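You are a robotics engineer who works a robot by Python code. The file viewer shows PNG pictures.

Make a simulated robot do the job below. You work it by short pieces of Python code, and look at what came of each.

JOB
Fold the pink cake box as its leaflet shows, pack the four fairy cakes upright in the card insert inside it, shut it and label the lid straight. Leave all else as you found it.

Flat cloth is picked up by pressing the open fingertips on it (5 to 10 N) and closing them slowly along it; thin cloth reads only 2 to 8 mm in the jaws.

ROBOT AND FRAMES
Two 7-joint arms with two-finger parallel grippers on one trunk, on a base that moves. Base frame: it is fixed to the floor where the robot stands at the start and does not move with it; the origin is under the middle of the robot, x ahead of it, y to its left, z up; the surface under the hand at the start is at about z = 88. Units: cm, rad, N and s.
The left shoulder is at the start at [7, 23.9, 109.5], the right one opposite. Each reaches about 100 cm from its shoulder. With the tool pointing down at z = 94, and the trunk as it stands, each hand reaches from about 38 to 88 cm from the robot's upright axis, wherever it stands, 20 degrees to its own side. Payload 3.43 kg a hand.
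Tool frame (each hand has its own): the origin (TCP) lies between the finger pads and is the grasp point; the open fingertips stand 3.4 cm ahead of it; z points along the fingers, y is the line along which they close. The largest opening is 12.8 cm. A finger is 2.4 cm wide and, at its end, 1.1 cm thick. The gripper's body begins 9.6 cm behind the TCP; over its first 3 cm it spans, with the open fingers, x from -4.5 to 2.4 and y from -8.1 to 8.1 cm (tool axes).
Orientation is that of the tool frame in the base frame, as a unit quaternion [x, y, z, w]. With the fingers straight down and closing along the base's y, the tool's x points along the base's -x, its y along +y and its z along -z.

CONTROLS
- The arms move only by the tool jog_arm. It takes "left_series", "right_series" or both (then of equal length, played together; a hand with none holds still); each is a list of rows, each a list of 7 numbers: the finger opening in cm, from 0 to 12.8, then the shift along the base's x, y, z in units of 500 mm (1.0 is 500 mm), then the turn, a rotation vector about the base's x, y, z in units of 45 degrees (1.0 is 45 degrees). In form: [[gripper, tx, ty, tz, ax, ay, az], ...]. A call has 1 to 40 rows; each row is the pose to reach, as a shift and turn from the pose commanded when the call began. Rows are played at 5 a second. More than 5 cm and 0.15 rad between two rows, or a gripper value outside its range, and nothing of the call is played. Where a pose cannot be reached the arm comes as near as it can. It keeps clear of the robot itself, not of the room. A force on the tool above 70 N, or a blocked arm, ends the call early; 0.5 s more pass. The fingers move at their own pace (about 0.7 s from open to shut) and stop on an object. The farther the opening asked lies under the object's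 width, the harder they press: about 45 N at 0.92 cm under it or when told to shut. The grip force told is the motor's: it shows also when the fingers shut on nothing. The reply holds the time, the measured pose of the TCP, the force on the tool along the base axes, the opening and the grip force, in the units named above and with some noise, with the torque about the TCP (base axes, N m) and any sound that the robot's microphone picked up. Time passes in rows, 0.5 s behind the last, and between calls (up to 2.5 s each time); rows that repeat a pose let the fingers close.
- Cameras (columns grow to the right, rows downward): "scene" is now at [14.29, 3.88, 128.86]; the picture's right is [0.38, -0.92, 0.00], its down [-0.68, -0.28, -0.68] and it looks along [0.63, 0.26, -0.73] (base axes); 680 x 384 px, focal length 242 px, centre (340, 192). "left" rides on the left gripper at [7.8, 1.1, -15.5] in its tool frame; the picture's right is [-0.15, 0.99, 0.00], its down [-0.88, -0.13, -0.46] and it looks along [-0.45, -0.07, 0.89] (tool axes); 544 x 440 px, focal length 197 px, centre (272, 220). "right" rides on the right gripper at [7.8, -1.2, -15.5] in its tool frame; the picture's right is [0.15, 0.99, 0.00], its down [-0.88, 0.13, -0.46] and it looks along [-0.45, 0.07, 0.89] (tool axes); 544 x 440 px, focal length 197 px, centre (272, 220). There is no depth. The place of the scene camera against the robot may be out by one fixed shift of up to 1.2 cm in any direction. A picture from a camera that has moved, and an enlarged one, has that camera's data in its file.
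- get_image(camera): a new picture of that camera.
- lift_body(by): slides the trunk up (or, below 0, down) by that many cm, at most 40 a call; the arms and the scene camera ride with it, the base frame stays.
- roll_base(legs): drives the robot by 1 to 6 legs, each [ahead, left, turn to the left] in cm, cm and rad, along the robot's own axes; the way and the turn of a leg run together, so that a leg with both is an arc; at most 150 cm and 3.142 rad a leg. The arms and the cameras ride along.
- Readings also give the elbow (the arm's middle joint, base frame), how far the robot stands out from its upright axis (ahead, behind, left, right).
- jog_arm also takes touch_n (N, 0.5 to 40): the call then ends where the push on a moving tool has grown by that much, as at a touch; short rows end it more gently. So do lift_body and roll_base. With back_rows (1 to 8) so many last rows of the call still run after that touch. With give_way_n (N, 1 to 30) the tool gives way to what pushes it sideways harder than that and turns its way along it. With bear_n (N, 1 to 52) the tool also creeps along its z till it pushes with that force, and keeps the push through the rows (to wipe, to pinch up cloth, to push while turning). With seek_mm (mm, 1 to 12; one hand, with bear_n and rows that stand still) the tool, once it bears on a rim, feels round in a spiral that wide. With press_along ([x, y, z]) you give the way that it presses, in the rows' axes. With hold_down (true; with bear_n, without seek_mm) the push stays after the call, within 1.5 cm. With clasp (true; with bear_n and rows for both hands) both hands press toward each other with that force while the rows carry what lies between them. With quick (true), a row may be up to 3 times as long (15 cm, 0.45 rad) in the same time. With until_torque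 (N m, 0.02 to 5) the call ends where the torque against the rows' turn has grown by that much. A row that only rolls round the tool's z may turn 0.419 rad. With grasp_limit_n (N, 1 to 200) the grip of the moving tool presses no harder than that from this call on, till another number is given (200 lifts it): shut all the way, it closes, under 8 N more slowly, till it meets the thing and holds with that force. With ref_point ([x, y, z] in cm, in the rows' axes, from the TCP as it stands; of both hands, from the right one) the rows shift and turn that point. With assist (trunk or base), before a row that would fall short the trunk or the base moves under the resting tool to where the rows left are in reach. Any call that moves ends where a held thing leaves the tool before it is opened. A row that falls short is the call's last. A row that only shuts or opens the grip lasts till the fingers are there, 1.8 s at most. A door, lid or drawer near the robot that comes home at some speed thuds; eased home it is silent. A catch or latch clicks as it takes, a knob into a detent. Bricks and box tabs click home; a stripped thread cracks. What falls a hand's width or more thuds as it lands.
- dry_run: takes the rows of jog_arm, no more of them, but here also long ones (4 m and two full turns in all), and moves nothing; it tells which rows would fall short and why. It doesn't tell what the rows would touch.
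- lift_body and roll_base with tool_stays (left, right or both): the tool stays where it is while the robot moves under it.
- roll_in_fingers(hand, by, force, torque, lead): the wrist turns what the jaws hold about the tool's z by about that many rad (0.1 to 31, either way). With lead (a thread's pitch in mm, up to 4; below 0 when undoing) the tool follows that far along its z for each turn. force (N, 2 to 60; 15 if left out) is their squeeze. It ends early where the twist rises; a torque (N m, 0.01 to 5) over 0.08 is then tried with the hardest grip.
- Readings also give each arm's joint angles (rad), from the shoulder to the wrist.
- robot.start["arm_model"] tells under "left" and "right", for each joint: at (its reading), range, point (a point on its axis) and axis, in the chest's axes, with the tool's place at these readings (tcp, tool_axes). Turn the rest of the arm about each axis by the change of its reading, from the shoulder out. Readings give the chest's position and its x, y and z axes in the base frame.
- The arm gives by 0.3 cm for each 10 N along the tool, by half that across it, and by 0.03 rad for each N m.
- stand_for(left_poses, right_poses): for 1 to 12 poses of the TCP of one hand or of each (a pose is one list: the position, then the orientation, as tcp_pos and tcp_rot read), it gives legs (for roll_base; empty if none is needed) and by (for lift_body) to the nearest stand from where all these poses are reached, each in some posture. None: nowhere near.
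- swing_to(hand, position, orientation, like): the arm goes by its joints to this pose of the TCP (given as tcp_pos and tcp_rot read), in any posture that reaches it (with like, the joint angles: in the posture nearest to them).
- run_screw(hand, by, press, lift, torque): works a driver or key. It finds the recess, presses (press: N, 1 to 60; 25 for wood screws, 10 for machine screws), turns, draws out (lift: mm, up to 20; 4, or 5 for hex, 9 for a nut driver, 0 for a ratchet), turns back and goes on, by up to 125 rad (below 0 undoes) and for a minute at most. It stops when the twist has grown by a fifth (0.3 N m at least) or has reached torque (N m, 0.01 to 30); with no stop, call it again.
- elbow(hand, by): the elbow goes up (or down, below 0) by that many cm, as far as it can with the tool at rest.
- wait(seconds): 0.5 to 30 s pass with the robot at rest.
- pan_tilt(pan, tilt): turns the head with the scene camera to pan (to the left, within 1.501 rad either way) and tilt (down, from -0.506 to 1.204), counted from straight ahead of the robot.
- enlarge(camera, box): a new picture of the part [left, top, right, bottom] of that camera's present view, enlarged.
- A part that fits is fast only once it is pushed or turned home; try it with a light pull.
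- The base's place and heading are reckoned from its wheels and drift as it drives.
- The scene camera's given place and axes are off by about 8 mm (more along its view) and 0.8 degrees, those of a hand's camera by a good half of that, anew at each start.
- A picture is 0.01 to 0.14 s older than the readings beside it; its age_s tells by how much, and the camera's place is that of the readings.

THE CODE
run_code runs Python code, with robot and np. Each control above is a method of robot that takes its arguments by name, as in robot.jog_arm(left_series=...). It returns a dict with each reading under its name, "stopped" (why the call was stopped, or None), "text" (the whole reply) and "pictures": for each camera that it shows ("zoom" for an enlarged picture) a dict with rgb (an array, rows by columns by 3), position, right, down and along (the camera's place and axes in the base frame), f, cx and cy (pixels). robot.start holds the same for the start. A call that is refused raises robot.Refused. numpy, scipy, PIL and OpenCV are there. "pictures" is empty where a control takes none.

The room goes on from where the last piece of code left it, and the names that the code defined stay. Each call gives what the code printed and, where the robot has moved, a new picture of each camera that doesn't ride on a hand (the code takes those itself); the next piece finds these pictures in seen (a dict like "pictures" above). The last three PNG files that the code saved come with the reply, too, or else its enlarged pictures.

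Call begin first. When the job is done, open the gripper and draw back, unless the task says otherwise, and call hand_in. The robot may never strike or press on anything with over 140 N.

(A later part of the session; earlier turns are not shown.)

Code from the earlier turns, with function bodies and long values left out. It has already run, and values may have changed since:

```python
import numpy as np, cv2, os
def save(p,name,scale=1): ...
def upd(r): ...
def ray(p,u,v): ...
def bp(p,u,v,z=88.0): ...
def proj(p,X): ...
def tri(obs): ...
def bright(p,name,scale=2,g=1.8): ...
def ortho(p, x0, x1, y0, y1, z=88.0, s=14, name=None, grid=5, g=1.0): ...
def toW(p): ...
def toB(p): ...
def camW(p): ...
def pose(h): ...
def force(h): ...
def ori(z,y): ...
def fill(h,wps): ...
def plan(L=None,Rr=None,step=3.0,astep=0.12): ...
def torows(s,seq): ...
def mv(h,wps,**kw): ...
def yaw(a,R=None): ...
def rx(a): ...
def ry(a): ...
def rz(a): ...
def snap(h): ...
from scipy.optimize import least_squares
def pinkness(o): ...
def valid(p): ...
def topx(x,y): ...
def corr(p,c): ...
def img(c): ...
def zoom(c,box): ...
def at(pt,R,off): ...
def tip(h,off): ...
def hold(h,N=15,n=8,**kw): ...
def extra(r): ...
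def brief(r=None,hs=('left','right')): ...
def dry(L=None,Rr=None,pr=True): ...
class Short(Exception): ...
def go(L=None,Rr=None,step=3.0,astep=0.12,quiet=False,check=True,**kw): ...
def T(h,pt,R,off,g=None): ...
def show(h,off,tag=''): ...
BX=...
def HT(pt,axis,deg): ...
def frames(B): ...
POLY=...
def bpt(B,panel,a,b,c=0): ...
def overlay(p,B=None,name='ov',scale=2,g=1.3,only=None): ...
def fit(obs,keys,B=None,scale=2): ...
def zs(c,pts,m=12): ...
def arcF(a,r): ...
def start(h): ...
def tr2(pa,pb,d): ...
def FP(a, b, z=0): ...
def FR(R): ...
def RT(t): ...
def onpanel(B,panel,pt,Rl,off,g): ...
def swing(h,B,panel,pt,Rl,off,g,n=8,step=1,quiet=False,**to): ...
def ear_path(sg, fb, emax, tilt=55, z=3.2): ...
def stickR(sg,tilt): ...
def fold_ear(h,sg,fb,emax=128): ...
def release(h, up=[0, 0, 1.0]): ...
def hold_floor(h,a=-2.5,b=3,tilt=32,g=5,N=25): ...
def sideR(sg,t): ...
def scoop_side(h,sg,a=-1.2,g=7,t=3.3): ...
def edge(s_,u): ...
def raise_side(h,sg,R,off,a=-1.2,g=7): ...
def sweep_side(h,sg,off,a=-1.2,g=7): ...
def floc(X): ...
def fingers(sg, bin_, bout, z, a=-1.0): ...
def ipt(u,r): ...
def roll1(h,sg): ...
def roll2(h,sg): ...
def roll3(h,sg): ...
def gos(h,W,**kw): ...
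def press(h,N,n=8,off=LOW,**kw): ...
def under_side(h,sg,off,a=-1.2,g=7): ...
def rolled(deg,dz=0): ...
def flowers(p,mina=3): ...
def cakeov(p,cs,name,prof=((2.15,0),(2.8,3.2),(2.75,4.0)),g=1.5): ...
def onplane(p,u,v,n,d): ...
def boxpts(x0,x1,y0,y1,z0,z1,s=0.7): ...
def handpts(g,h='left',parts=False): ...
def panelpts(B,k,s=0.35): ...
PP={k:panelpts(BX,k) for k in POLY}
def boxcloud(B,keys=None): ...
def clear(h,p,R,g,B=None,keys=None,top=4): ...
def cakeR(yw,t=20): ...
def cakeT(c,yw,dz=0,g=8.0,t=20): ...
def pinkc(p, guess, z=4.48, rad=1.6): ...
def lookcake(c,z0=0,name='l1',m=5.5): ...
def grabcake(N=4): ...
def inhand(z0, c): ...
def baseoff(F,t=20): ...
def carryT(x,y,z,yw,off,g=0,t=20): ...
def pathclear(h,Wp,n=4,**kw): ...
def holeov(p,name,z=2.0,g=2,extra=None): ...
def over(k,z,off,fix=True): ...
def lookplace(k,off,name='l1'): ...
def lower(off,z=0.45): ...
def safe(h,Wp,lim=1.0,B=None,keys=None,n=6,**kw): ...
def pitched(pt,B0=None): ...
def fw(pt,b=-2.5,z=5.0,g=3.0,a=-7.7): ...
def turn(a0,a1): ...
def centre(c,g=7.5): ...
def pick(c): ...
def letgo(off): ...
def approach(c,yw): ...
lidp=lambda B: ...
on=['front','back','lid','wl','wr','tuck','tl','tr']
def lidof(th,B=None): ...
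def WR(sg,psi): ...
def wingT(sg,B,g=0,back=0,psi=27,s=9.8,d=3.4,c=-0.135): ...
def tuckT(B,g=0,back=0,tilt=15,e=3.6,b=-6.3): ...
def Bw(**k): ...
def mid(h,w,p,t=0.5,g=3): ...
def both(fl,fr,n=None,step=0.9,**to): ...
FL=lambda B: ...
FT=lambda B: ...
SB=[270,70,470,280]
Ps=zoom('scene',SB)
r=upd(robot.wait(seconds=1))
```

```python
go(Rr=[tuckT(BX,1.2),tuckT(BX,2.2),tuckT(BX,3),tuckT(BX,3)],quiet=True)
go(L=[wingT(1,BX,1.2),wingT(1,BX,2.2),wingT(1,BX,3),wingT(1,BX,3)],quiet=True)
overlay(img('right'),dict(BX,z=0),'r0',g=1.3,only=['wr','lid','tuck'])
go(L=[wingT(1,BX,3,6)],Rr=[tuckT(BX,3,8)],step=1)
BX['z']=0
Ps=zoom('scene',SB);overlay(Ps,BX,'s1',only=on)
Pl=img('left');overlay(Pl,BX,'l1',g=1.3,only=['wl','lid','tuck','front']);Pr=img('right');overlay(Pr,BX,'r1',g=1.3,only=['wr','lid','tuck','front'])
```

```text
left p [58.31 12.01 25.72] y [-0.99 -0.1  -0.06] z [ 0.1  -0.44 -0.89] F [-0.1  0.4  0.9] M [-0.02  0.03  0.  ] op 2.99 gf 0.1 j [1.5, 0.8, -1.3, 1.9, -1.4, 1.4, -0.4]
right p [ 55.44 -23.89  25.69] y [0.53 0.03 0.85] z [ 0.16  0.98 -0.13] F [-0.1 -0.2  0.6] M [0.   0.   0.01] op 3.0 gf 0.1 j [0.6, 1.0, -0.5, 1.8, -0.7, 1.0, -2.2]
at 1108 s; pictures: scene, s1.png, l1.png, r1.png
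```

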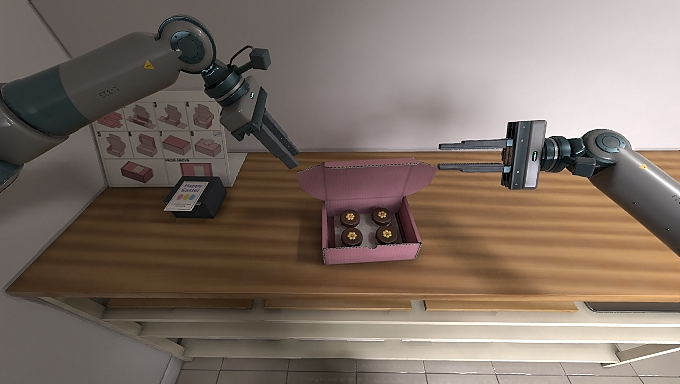

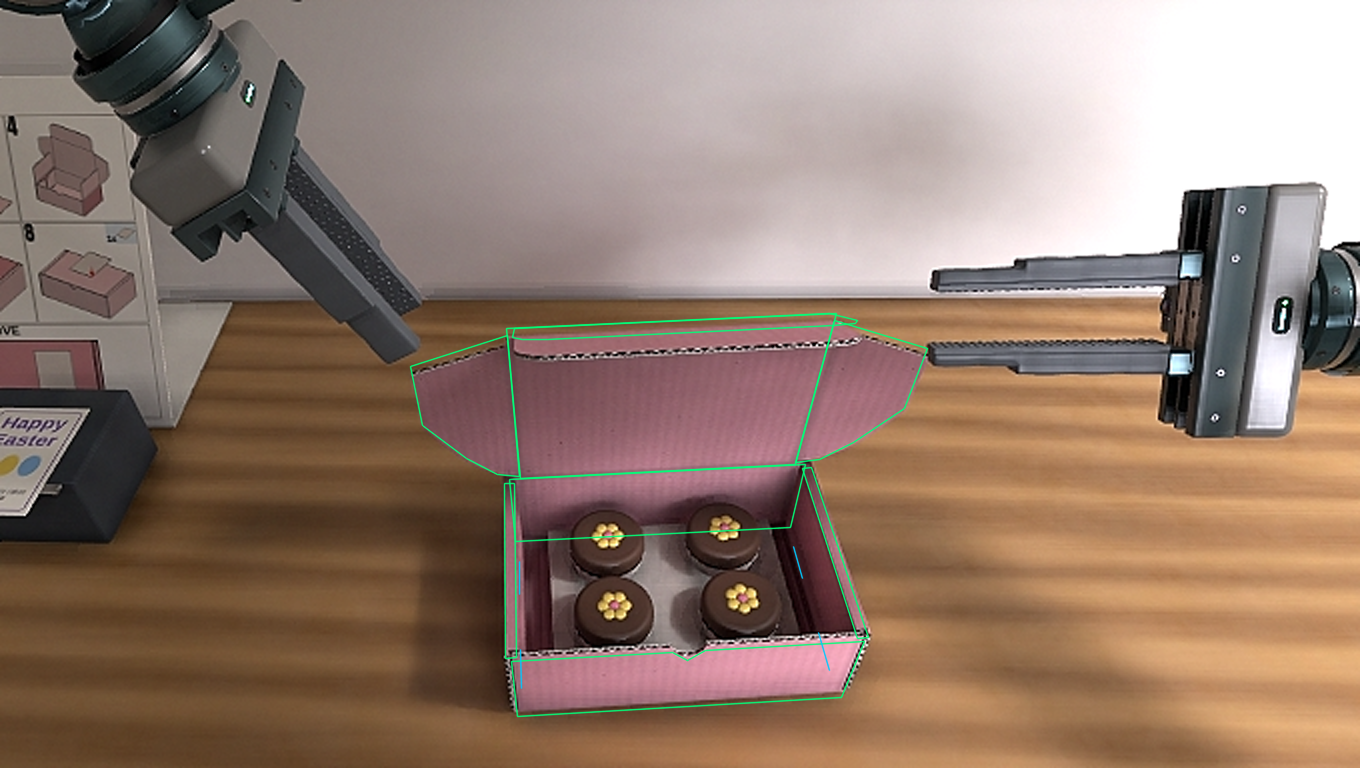

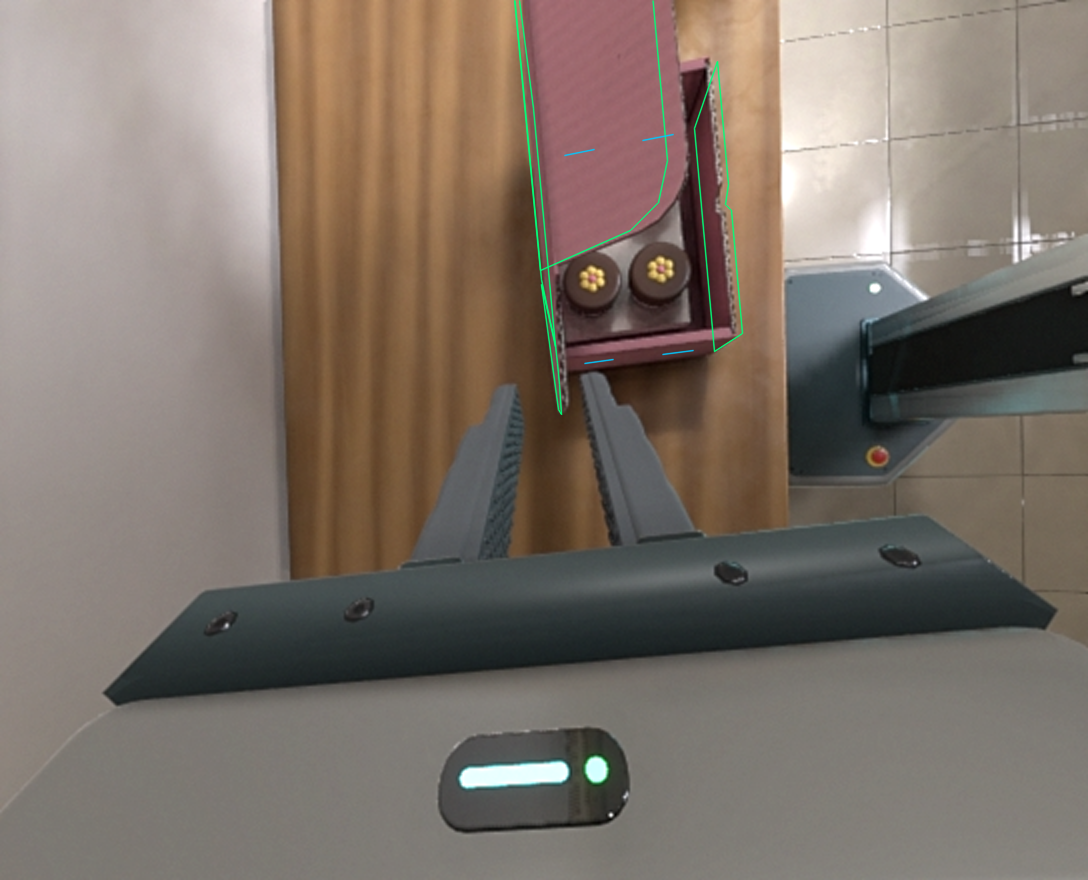

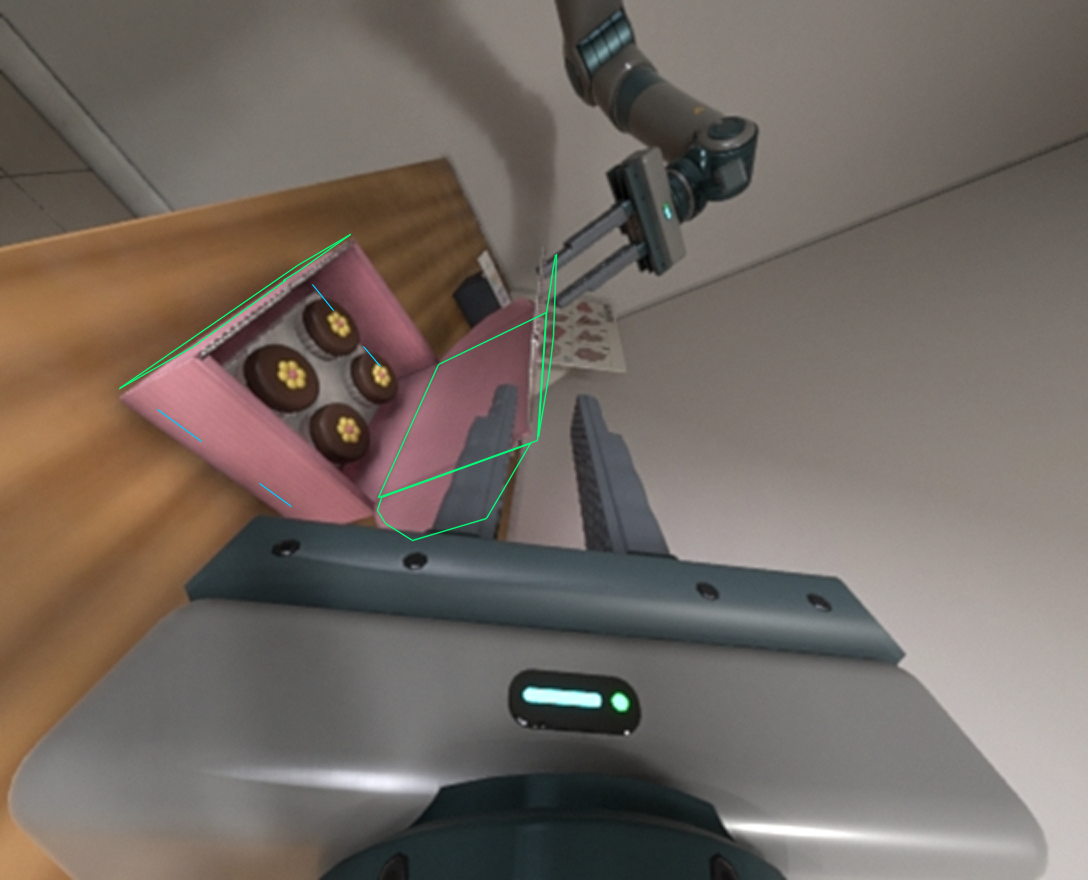

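```python
BX.update(x=53.05,tuck=59,lid=lidof(84))
pl,Rl_=pose('left');pr,Rr_=pose('right')
safe('left',[(pl+[0,12,3],Rl_,3)],lim=1.0)
safe('right',[(pr+[0,-4,2],Rr_,3),mid('right',wingT(-1,BX),[57,-30,29],0.55),(np.array([58,-30,29.]),wingT(-1,BX)[1],3)],lim=1.5)
r=upd(robot.roll_base(legs=[[-14,-6,0]]));C={'left':None,'right':None};brief(r)
print(toW(r['robot x, y, heading'][:2]+[88]),r['robot x, y, heading'],r['stands out'])
Ps=zoom('scene',[250,70,430,250]);overlay(Ps,BX,'s1',only=on)
Zr=zs('right',lidp(BX),5);Zl=zs('left',lidp(BX),5)
overlay(Zr,BX,'r1',g=1.3,only=on);overlay(Zl,BX,'l1',g=1.3,only=on)
```

```text
clear [(4.5, 'f+', 'wl')]
left p [58.31 24.3  28.85] y [-0.99 -0.09 -0.06] z [ 0.1  -0.44 -0.89] F [-1.  -0.5 -0.3] M [0.02 0.03 0.04] op 2.99 gf 0.0 j [1.5, 1.0, -1.2, 1.8, -1.3, 1.5, -0.6]
clear [(5.0, 'f-', 'tuck'), (6.7, 'f-', 'wr'), (8.6, 'f-', 'wr')]
right p [ 58.09 -29.95  28.96] y [ 0.99 -0.06  0.11] z [ 0.12  0.46 -0.88] F [-0.3  0.1 -0.2] M [-0.01 -0.02  0.02] op 3.0 gf 0.1 j [1.4, 1.0, -1.0, 1.8, -1.3, 1.6, -0.7]
left p [44.22 18.29 28.88] y [-0.99 -0.1  -0.06] z [ 0.1  -0.44 -0.89] F [-0.4  1.5  1.2] M [ 0.01 -0.    0.02] op 2.99 gf 0.1 j [1.6, 1.0, -1.3, 1.8, -1.3, 1.5, -0.6]
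right p [ 44.05 -35.92  29.01] y [ 0.99 -0.06  0.1 ] z [ 0.12  0.46 -0.88] F [ 0.   0.5 -1.4] M [ 0.01 -0.03  0.  ] op 3.0 gf 0.1 j [1.4, 1.0, -1.0, 1.8, -1.3, 1.6, -0.7]
[-16.29087354  -6.58342915   0.        ] [-10.43, -28.07, 0.235] [65.9, 29.9, 65.5, 67.2]
at 1116 s; pictures: scene, s1.png, r1.png, l1.png
```

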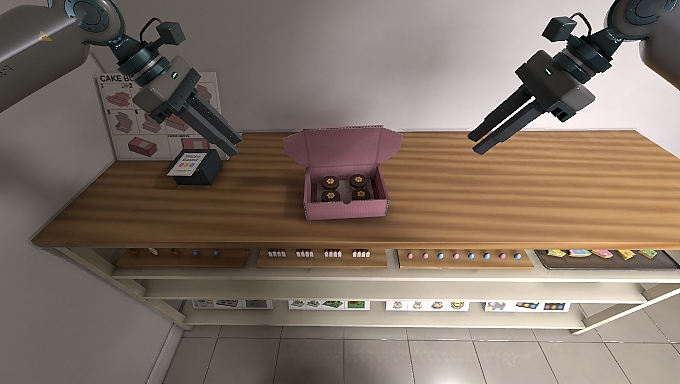

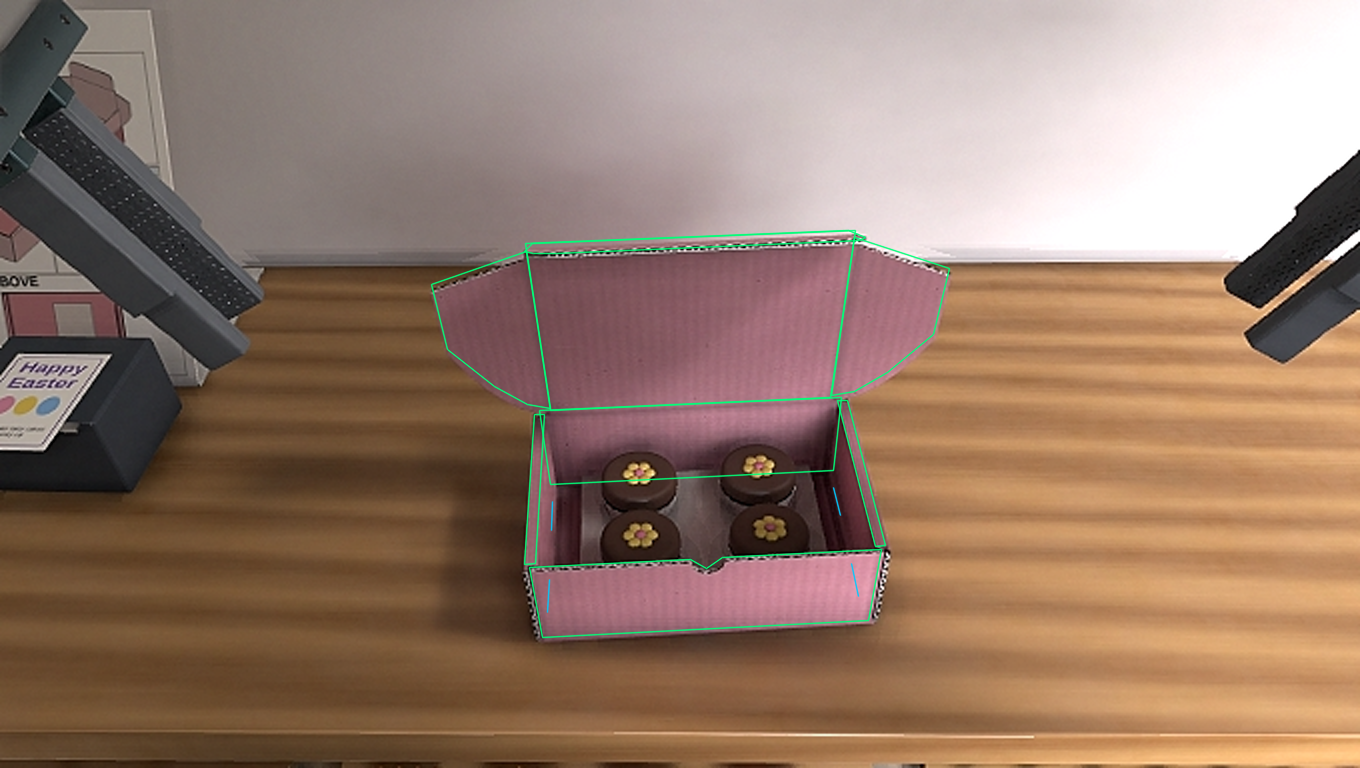

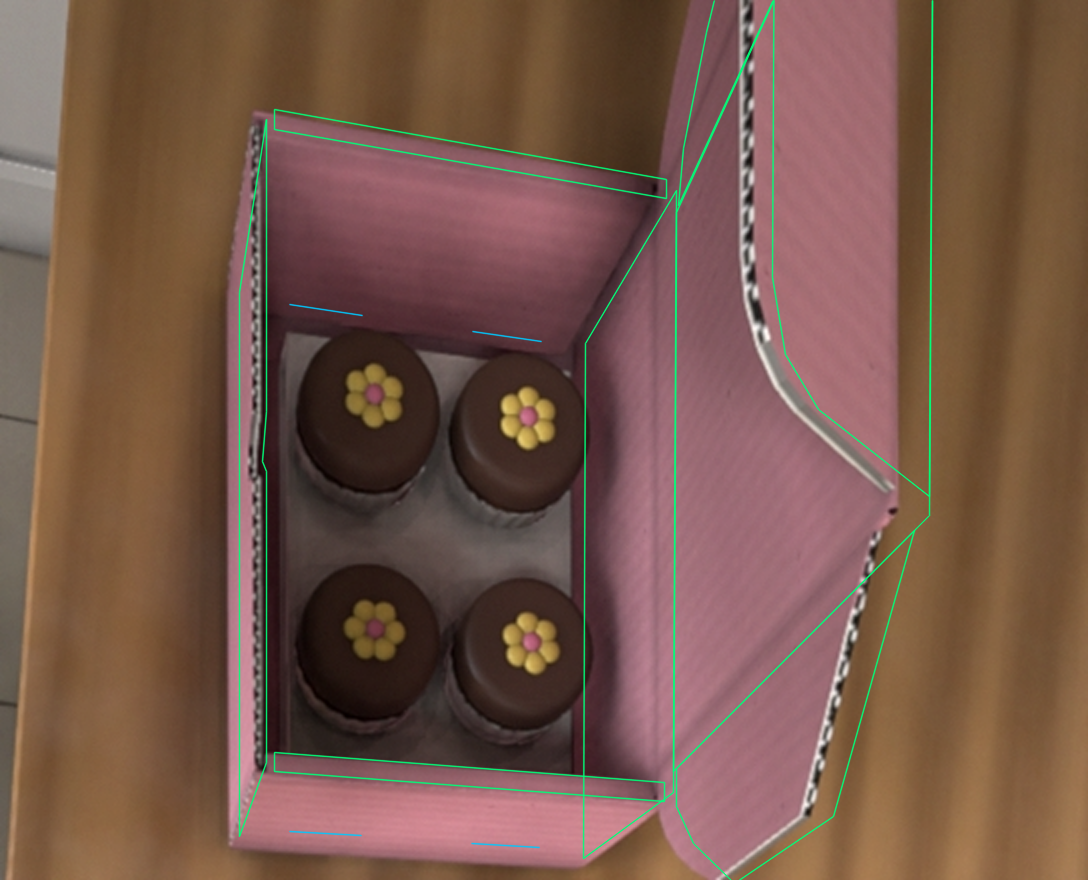

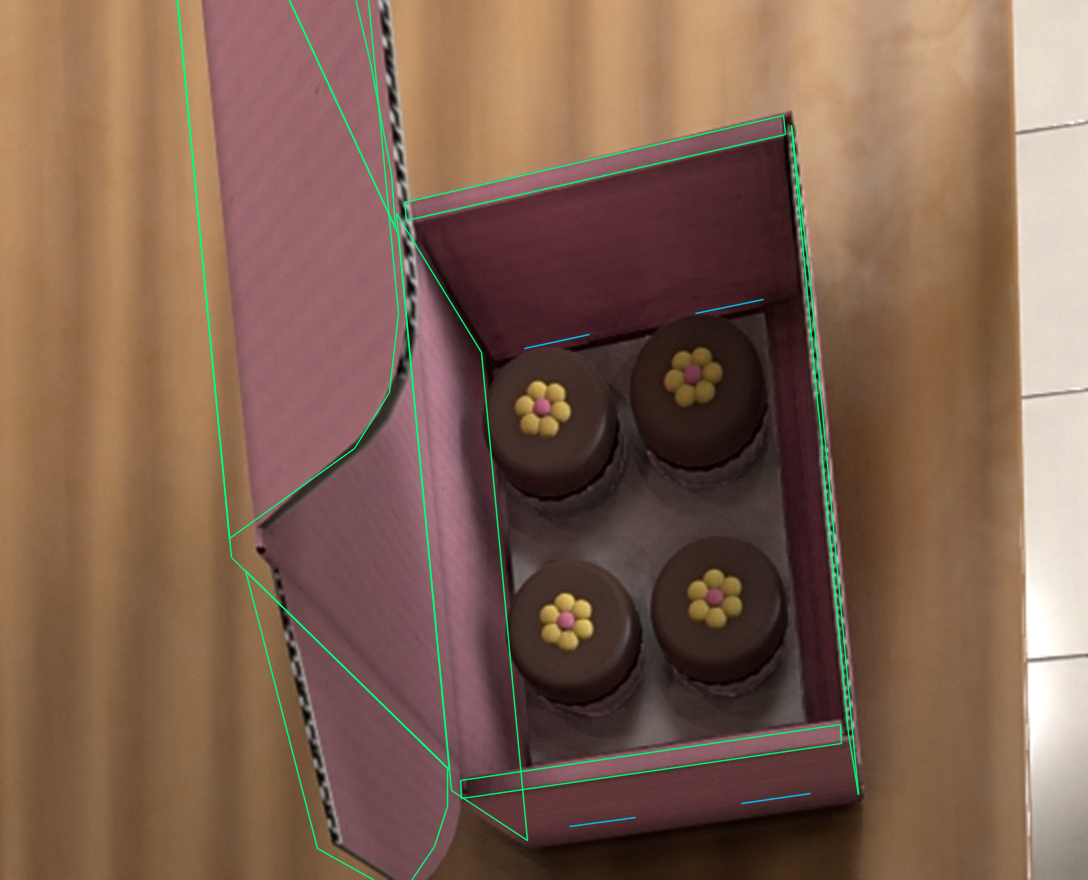

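```python
obs=[(Zr,('wr',27.1,-16.85,0),(803,816)),(Zr,('lid',29.8,-10.6,0),(886,515)),(Zr,('front',-14.9,11.25,0),(260,122)),(Zr,('front',-14.9,-11.25,0),(264,768)),(Zr,('lid',14.95,-10.6,0),(657,770)),
(Zr,('floor',7.8,-11.87,-0.2),(580,866)),(Zr,('floor',-7.85,-11.87,-0.2),(230,845)),(Zr,('tuck',36.6,-7.5,0),(743,275)),
(Zl,('wl',27.1,16.85,0),(341,842)),(Zl,('lid',29.8,10.6,0),(265,548)),(Zl,('front',-14.9,-11.25,0),(790,125)),(Zl,('front',-14.9,11.25,0),(848,737)),(Zl,('floor',7.8,11.87,-0.2),(530,847)),(Zl,('floor',-7.85,11.87,-0.2),(861,797)),(Zl,('lid',14.95,10.6,0),(458,770)),(Zl,('tuck',36.6,7.5,0),(416,300)),
(Ps,('wl',27.1,16.85,0),(432,290)),(Ps,('wr',27.1,-16.85,0),(949,274)),(Ps,('front',-14.9,11.25,0),(530,569)),(Ps,('front',-14.9,-11.25,0),(882,551))]
fit(obs,['x','y','yaw','back','front','lid','wl','wr','tuck'])
TH=lambda:180-BX['back']-BX['lid'];print('theta',TH())
overlay(Zr,BX,'r1',g=1.3,only=on);overlay(Zl,BX,'l1',g=1.3,only=on)
for psi in(27,31):
    seq2=[BX,Bw(th=80,w=45),Bw(th=78,w=96),Bw(th=55,w=93),Bw(th=45,w=92),Bw(th=36,w=92)]
    dry([wingT(1,BX,3,5,psi)]+[wingT(1,B,psi=psi) for B in seq2],[wingT(-1,BX,3,5,psi)]+[wingT(-1,B,psi=psi) for B in seq2])
    for B in seq2[2::3]: print(clear('left',*wingT(1,B,psi=psi),B=B,keys=['tuck','lid','sl','il','front'],top=6))
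```

```text
{'x': 52.94, 'y': -6.74, 'yaw': 3.41, 'back': 91.04, 'front': 89.9, 'lid': 5.69, 'wl': 2.91, 'wr': 9.2, 'tuck': 60.03} res [  1.   0.  18.   7.   6.  -2.  -1.  -6.   5.   6.   1.  10.  -0.   8.
  -8. -16.  -0.  -0. -11.   8.   4.  -2.   0.  -5.  -2.   5.   4.  11.
   1.  -0.  15. -12.  -1.   0.   4.   2.   0.  -2.  -0.  -1.]
theta 83.27607679144515
left hand would fall short: row 7 (row 7: joint 3, 5 at its end (1 is at the shoulder); short by 1.2 cm and 0.087 rad; another posture of the arm reaches the last pose; with assist the robot looks for a place from which the rows are in reach)
right hand would fall short: row 6, 7 (row 6: joint 3, 5 at its end (1 is at the shoulder); short by 1.6 cm and 0.14 rad; another posture of the arm reaches the last pose; with assist the robot looks for a place from which the rows are in reach)
[(0.3, 'f+', 'tuck'), (0.9, 'f-', 'tuck'), (2.2, 'f+', 'lid'), (2.3, 'f-', 'lid'), (3.9, 'body', 'tuck'), (8.1, 'f-', 'il')]
[(0.5, 'f+', 'tuck'), (1.2, 'f-', 'tuck'), (1.8, 'f-', 'il'), (1.8, 'f-', 'sl'), (1.9, 'f+', 'il'), (2.2, 'f+', 'sl')]
left hand would fall short: row 7 (row 7: joint 3, 5 at its end (1 is at the shoulder); short by 2.1 cm and 0.157 rad; another posture of the arm reaches the last pose; with assist the robot looks for a place from which the rows are in reach)
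right hand would fall short: row 6, 7 (row 6: joint 3, 5 at its end (1 is at the shoulder); short by 2.3 cm and 0.192 rad; another posture of the arm reaches the last pose; with assist the robot looks for a place from which the rows are in reach)
[(0.9, 'f+', 'tuck'), (1.3, 'f-', 'tuck'), (2.3, 'f+', 'lid'), (2.4, 'f-', 'lid'), (4.0, 'body', 'tuck'), (8.0, 'f-', 'il')]
[(1.1, 'f+', 'tuck'), (1.6, 'f-', 'tuck'), (1.8, 'f-', 'il'), (1.8, 'f-', 'sl'), (1.9, 'f+', 'il'), (2.2, 'f+', 'sl')]
at 1116 s; pictures: scene, r1.png, l1.png
```

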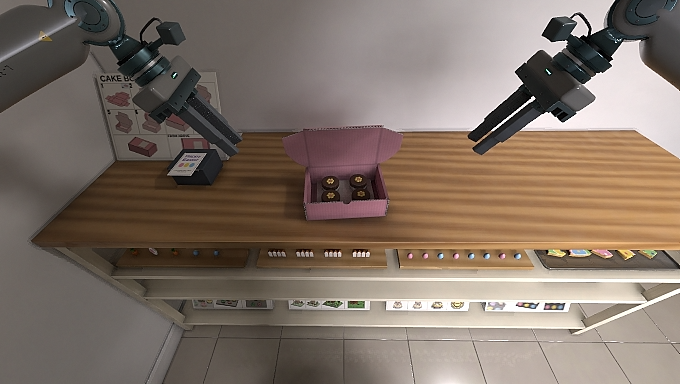

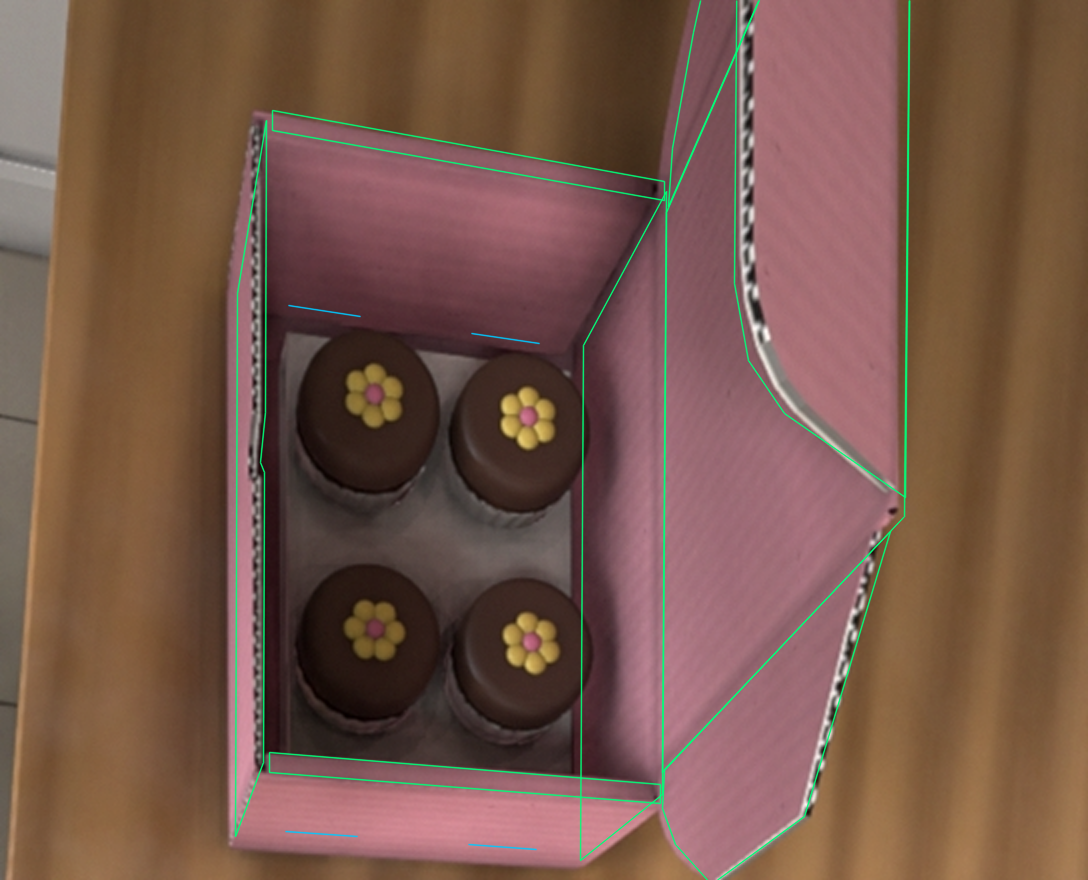

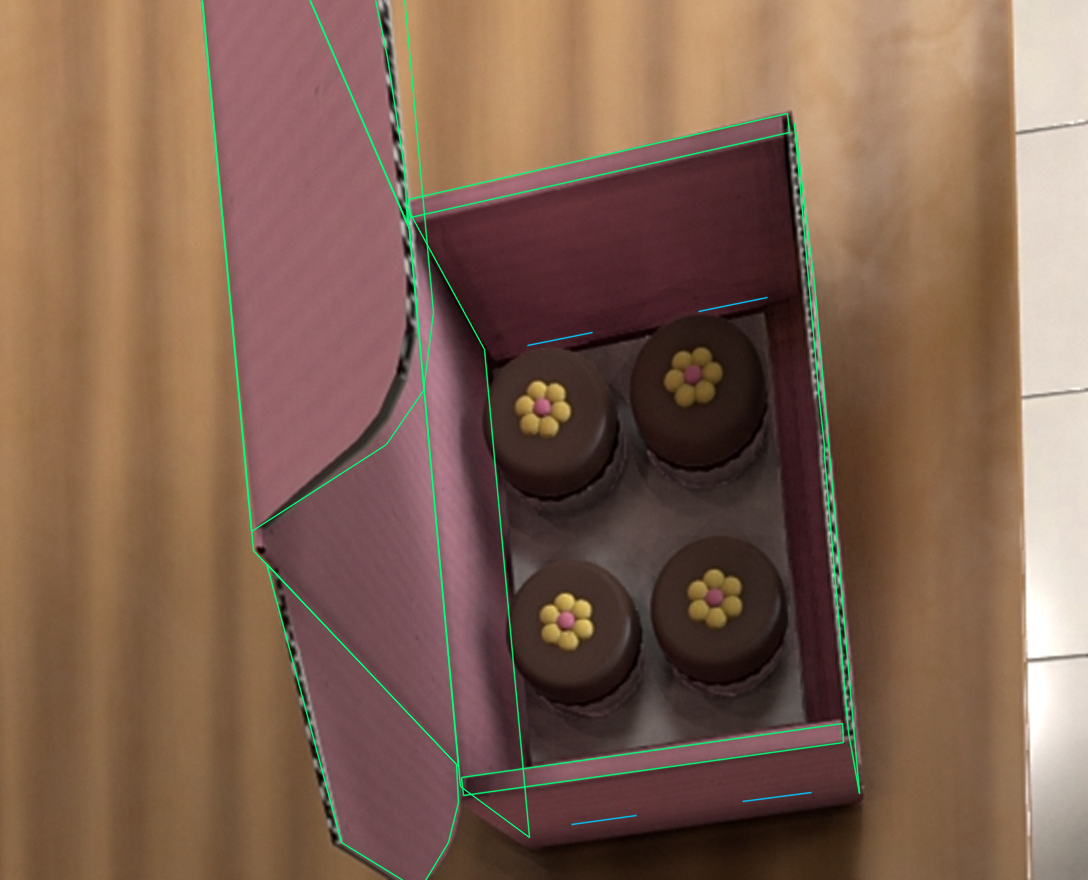

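```python
def f(x):
    B=dict(BX,tuck=x[0]);out=[]
    for P_,uvs in((Zr,[(742,60),(743,250)]),(Zl,[(385,40),(410,280)]),(Ps,[(600,254),(800,246)])):
        a,b=[proj(P_,bpt(B,'tuck',29.8+x[1],b_,-0.135))*2 for b_ in(-7,7)];n=np.array([a[1]-b[1],b[0]-a[0]]);n/=np.linalg.norm(n)
        out+=[(np.array(u)-a)@n for u in uvs]
    return out
s_=least_squares(f,[60,6.8]);print(s_.x,np.round(s_.fun,1))
def sh(w,d): return (w[0]+np.array(d),w[1],w[2])
for d in([0,0,10],[0,0,18],[0,0,25],[4,0,18]):
    seq2=[BX,Bw(th=80,w=45),Bw(th=78,w=96),Bw(th=65,w=96),Bw(th=55,w=93),Bw(th=50,w=93),Bw(th=45,w=92),Bw(th=40,w=92),Bw(th=36,w=92)]
    print(d);dry([sh(w,d) for w in[wingT(1,BX,3,5,29)]+[wingT(1,B,psi=29) for B in seq2]],[sh(w,d) for w in[wingT(-1,BX,3,5,29)]+[wingT(-1,B,psi=29) for B in seq2]])
```

```text
[60.85943753  6.36844521] [-8.3 -5.8  7.1  4.2  5.3  5.3]
[0, 0, 10]
right hand would fall short: row 9, 10 (row 9: joint 3, 5 at its end (1 is at the shoulder); short by 1.3 cm and 0.087 rad; another posture of the arm reaches the last pose; with assist the robot looks for a place from which the rows are in reach)
[0, 0, 18]
right hand would fall short: row 10 (row 10: joint 3, 5 at its end (1 is at the shoulder); short by 0.6 cm and 0.035 rad; another posture of the arm reaches the last pose; with assist the robot looks for a place from which the rows are in reach)
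[0, 0, 25]
every row is in reach
[4, 0, 18]
right hand would fall short: row 10 (row 10: joint 3, 5 at its end (1 is at the shoulder); short by 0.9 cm and 0.07 rad; another posture of the arm reaches the last pose; with assist the robot looks for a place from which the rows are in reach)
at 1116 s; pictures: scene
```

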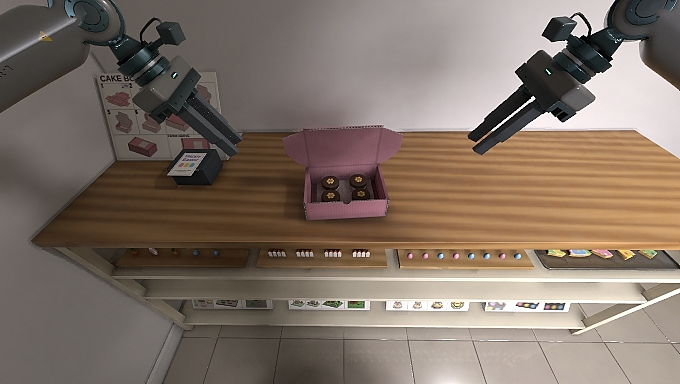

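```python
POLY['tuck']=[(29.8,-10),(34.2,-10),(35.6,-9.3),(36.2,-7.8),(36.2,7.8),(35.6,9.3),(34.2,10),(29.8,10)];PP['tuck']=panelpts(BX,'tuck');BX['tuck']=61
r=upd(robot.lift_body(by=-17,tool_stays='both'));r=upd(robot.pan_tilt(pan=0,tilt=0.55));C={'left':None,'right':None};brief(r)
print(toW(r['left_elbow']),toW(r['right_elbow']),toW(r['chest position']))
PS=29
FL=lambda B:wingT(1,B,psi=PS);FRw=lambda B:wingT(-1,B,psi=PS)
seq2=[BX,Bw(th=80,w=45),Bw(th=78,w=96),Bw(th=65,w=96),Bw(th=55,w=93),Bw(th=50,w=93),Bw(th=45,w=92),Bw(th=40,w=92)]
if not dry([wingT(1,BX,3,5,PS)]+[FL(B) for B in seq2],[wingT(-1,BX,3,5,PS)]+[FRw(B) for B in seq2]): raise RuntimeError('reach')
safe('left',[wingT(1,BX,3,10,PS),wingT(1,BX,3,5,PS)],lim=1.2,step=2.5)
safe('right',[wingT(-1,BX,3,10,PS),wingT(-1,BX,3,5,PS)],lim=1.2,step=2.5)
Pl=img('left');Pr=img('right')
overlay(Pl,BX,'l1',g=1.3,only=['wl','lid','tuck','front','tl']);overlay(Pr,BX,'r1',g=1.3,only=['wr','lid','tuck','front','tr'])
Ps=zs('scene',lidp(BX),14);overlay(Ps,BX,'s1',only=on)
```

```text
left p [44.12 18.33 28.97] y [-0.99 -0.1  -0.06] z [ 0.1  -0.44 -0.89] F [-0.3  0.6  0.1] M [0.01 0.05 0.01] op 2.99 gf 0.0 j [1.8, 0.8, -1.2, 1.6, -1.1, 1.7, -0.6]
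right p [ 43.94 -36.01  28.93] y [ 0.99 -0.06  0.11] z [ 0.12  0.46 -0.88] F [-0.2 -0.9 -0.3] M [-0.02  0.01 -0.03] op 3.0 gf 0.0 j [1.7, 0.9, -1.0, 1.6, -1.2, 1.8, -0.7]
[20.28103776 47.34020392 31.05      ] [ 20.13518234 -61.21472561  27.8       ] [-15.75292345  -6.52766442  21.41      ]
every row is in reach
clear [(7.1, 'f+', 'wl'), (3.2, 'f+', 'wl')]
left p [57.28 11.03 24.34] y [-0.99 -0.11 -0.12] z [ 0.15 -0.47 -0.87] F [-1.2  1.2  0.3] M [ 0.   -0.03 -0.01] op 2.99 gf 0.0 j [1.8, 0.6, -1.2, 1.2, -1.3, 1.6, -0.7]
clear [(7.1, 'f-', 'wr'), (3.2, 'f-', 'wr')]
right p [ 58.42 -24.32  24.4 ] y [ 0.99 -0.1   0.12] z [ 0.15  0.48 -0.86] F [ 0.1  0.5 -0.1] M [ 0.02 -0.01  0.  ] op 3.0 gf 0.0 j [1.7, 0.5, -1.1, 1.2, -1.4, 1.7, -0.8]
at 1125 s; pictures: scene, l1.png, r1.png, s1.png
```

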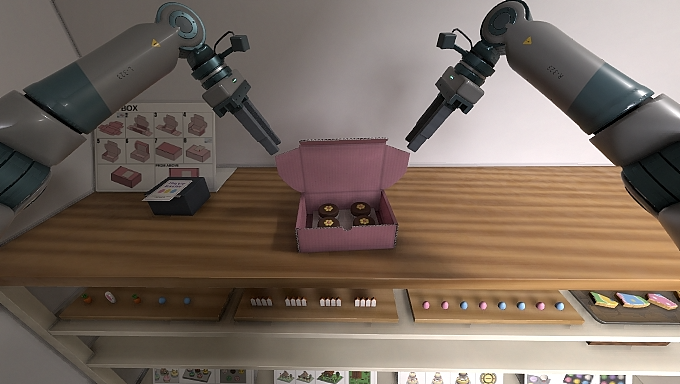

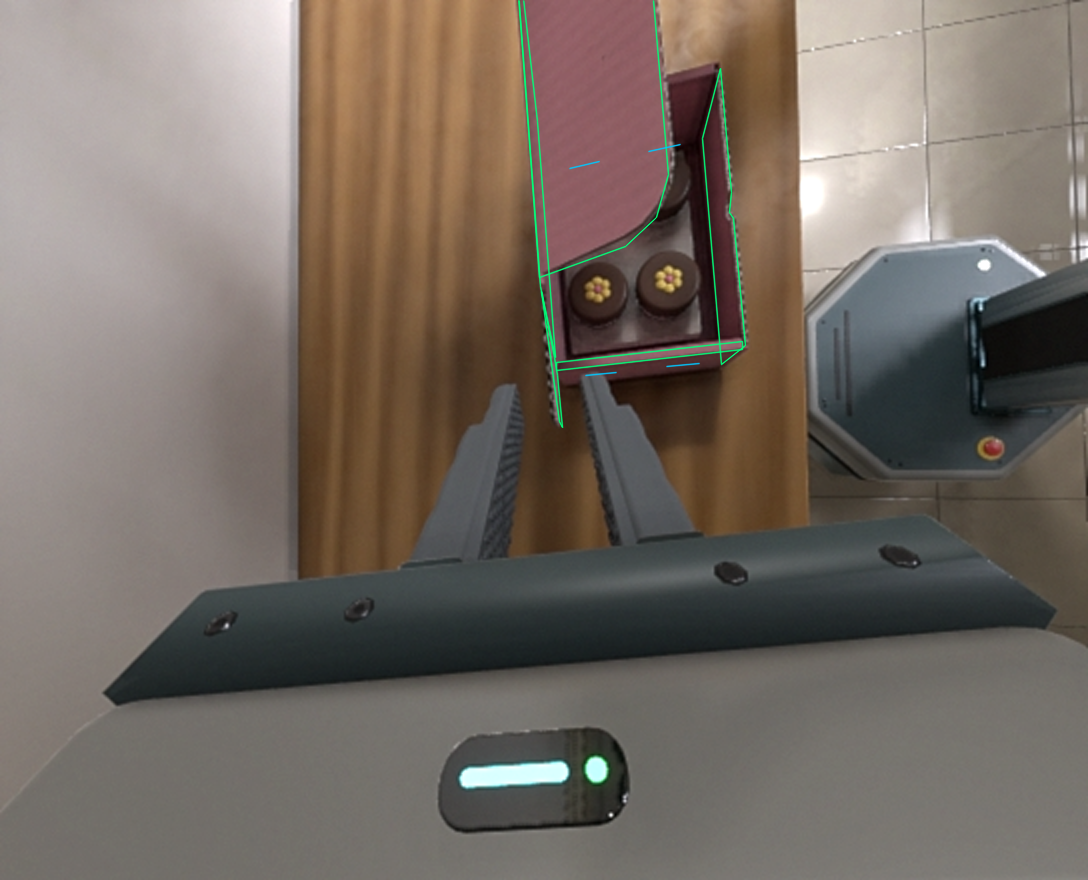

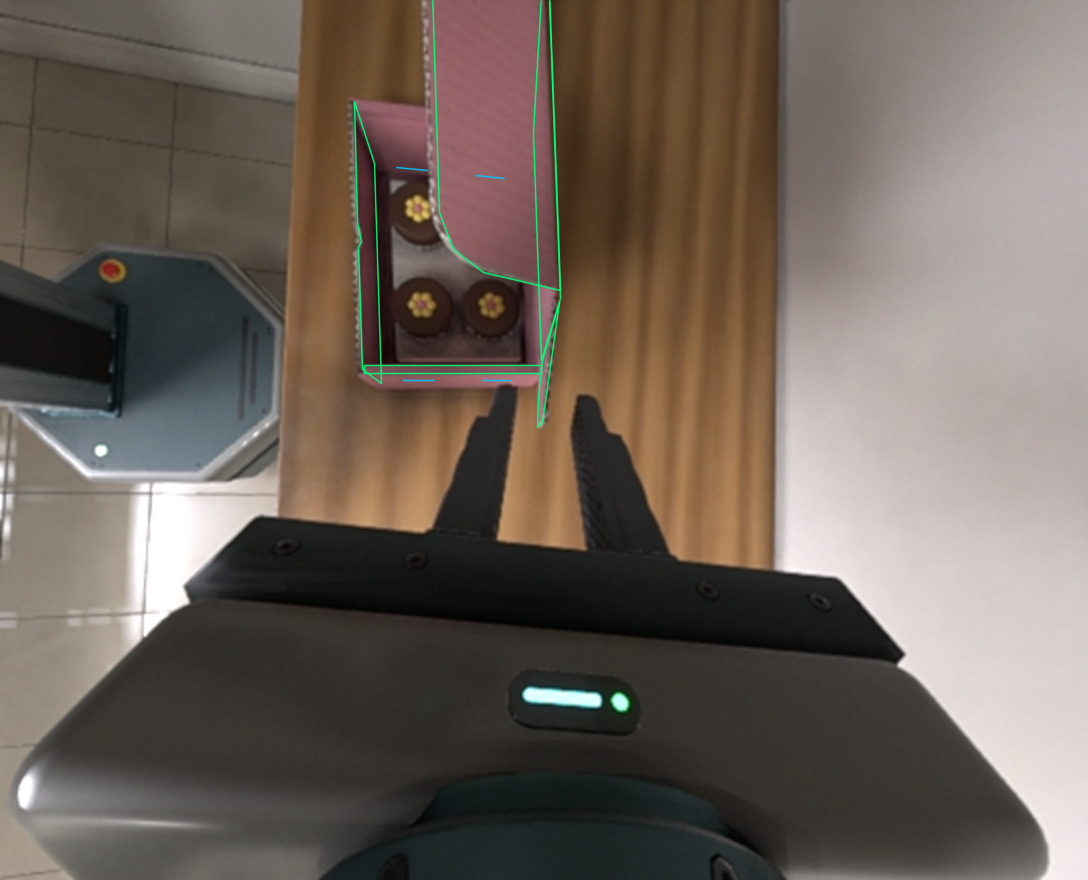

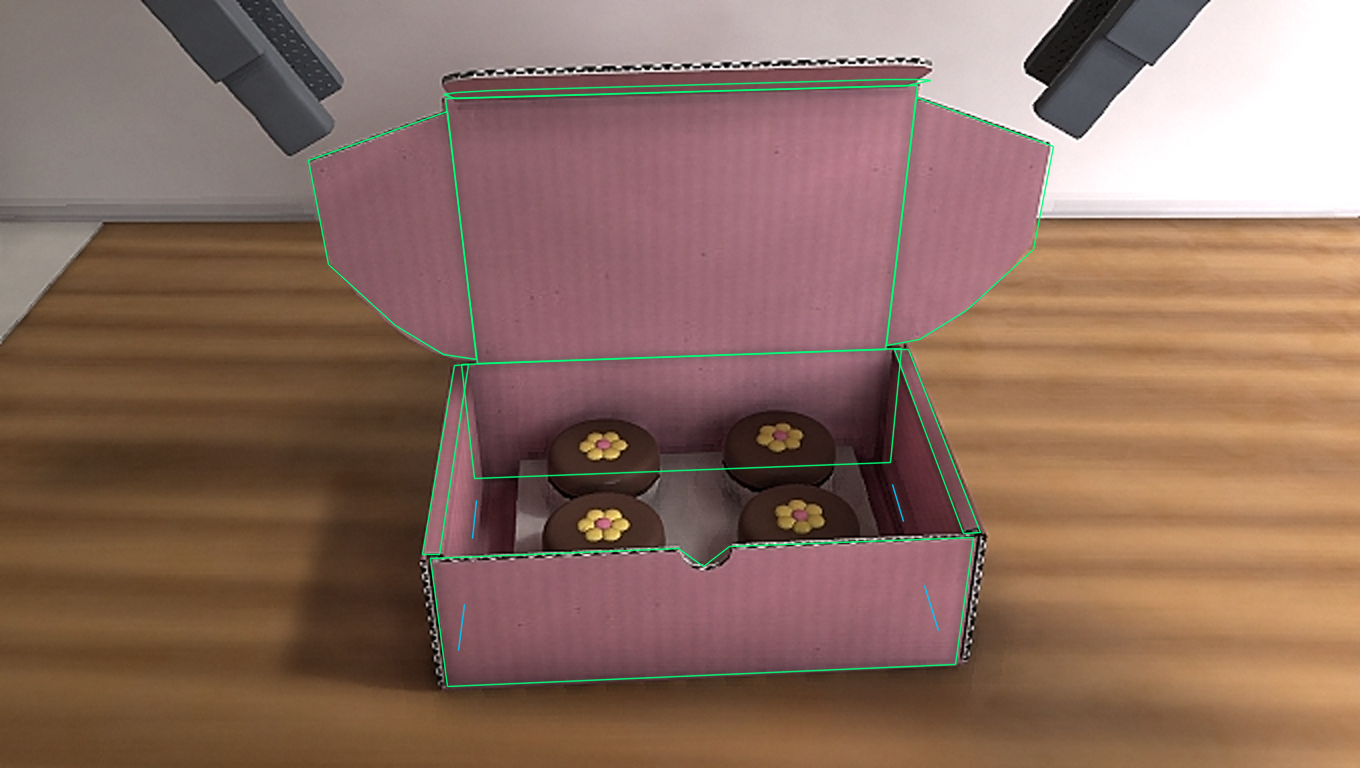

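```python
BX['tuck']=56
go(L=[wingT(1,BX,3,0,PS)],Rr=[wingT(-1,BX,3,0,PS)],step=0.8,touch_n=3)
go(L=[wingT(1,BX,1,0,PS)]*2,Rr=[wingT(-1,BX,1,0,PS)]*2,quiet=True)
go(L=[FL(BX)]*5,Rr=[FRw(BX)]*5,grasp_limit_n=24)
def wingH(sg,B,g=0,back=0):
    # as wingT, but turning about the middle of the card
    w=np.radians(B['wl' if sg>0 else 'wr']);p,R,g=wingT(sg,B,g,back,PS);M=frames(B)['lid'][:3,:3]
    return (p+M@np.array([0,-sg*0.135*np.sin(w)+sg*0.05*(1-np.cos(w)),-0.135*(1-np.cos(w))-0.05*np.sin(w)]),R,g)
FL=lambda B:wingH(1,B);FRw=lambda B:wingH(-1,B)
both(FL,FRw,w=30);both(FL,FRw,w=60)
SP=lambda:[FP(-9,-17,0),FP(-9,17,0),FP(8,17,25),FP(8,-17,25)]
Ps=zs('scene',SP(),6);overlay(Ps,BX,'s1',only=on)
```

```text
left p [57.91  9.19 20.05] y [-0.99 -0.11 -0.11] z [ 0.15 -0.47 -0.87] F [-0.9 -0.2 -0.2] M [0.   0.01 0.01] op 2.99 gf 0.1 j [1.7, 0.6, -1.2, 1.3, -1.3, 1.5, -0.7]
right p [ 59.13 -21.97  19.97] y [ 0.99 -0.1   0.12] z [ 0.15  0.48 -0.86] F [-0.3  0.7  0.2] M [-0.02 -0.03 -0.02] op 3.0 gf 0.0 j [1.6, 0.5, -1.1, 1.2, -1.4, 1.6, -0.8]
left p [58.    9.06 20.13] y [-0.99 -0.11 -0.12] z [ 0.16 -0.47 -0.87] F [-0.3 -2.2  0.7] M [ 0.04  0.01 -0.02] op 0.21 gf 23.5 j [1.7, 0.6, -1.2, 1.3, -1.3, 1.5, -0.7]
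right p [ 59.26 -21.83  19.98] y [ 0.99 -0.1   0.12] z [ 0.15  0.48 -0.86] F [ 0.3  2.1 -0.5] M [-0.   -0.02  0.03] op 0.22 gf 23.9 j [1.6, 0.5, -1.1, 1.2, -1.4, 1.6, -0.8]
left p [55.81  8.26 19.87] y [-0.83 -0.55 -0.11] z [ 0.37 -0.4  -0.84] F [ 0.5  0.5 -0.4] M [ 0.12  0.01 -0.08] op 0.21 gf 23.5 j [1.7, 0.7, -1.3, 1.6, -1.5, 1.4, -0.1]
right p [ 57.48 -21.37  19.89] y [ 0.89 -0.45  0.11] z [ 0.32  0.44 -0.84] F [-0.6  0.5  0.3] M [ 0.15 -0.08  0.16] op 0.22 gf 24.2 j [1.6, 0.6, -1.1, 1.5, -1.5, 1.5, -0.3]
left p [54.13  6.34 19.62] y [-0.45 -0.89 -0.06] z [ 0.53 -0.21 -0.82] F [ 0.1 -0.3  0.4] M [ 0.06  0.18 -0.13] op 0.21 gf 23.2 j [1.8, 0.6, -1.4, 1.8, -1.8, 1.4, 0.7]
right p [ 55.52 -19.69  19.61] y [ 0.55 -0.83  0.06] z [ 0.51  0.28 -0.82] F [ 0.8  0.4 -0.3] M [ 0.1  -0.12  0.11] op 0.22 gf 23.7 j [1.6, 0.6, -1.2, 1.7, -1.8, 1.5, 0.5]
at 1136 s; pictures: scene, s1.png
```

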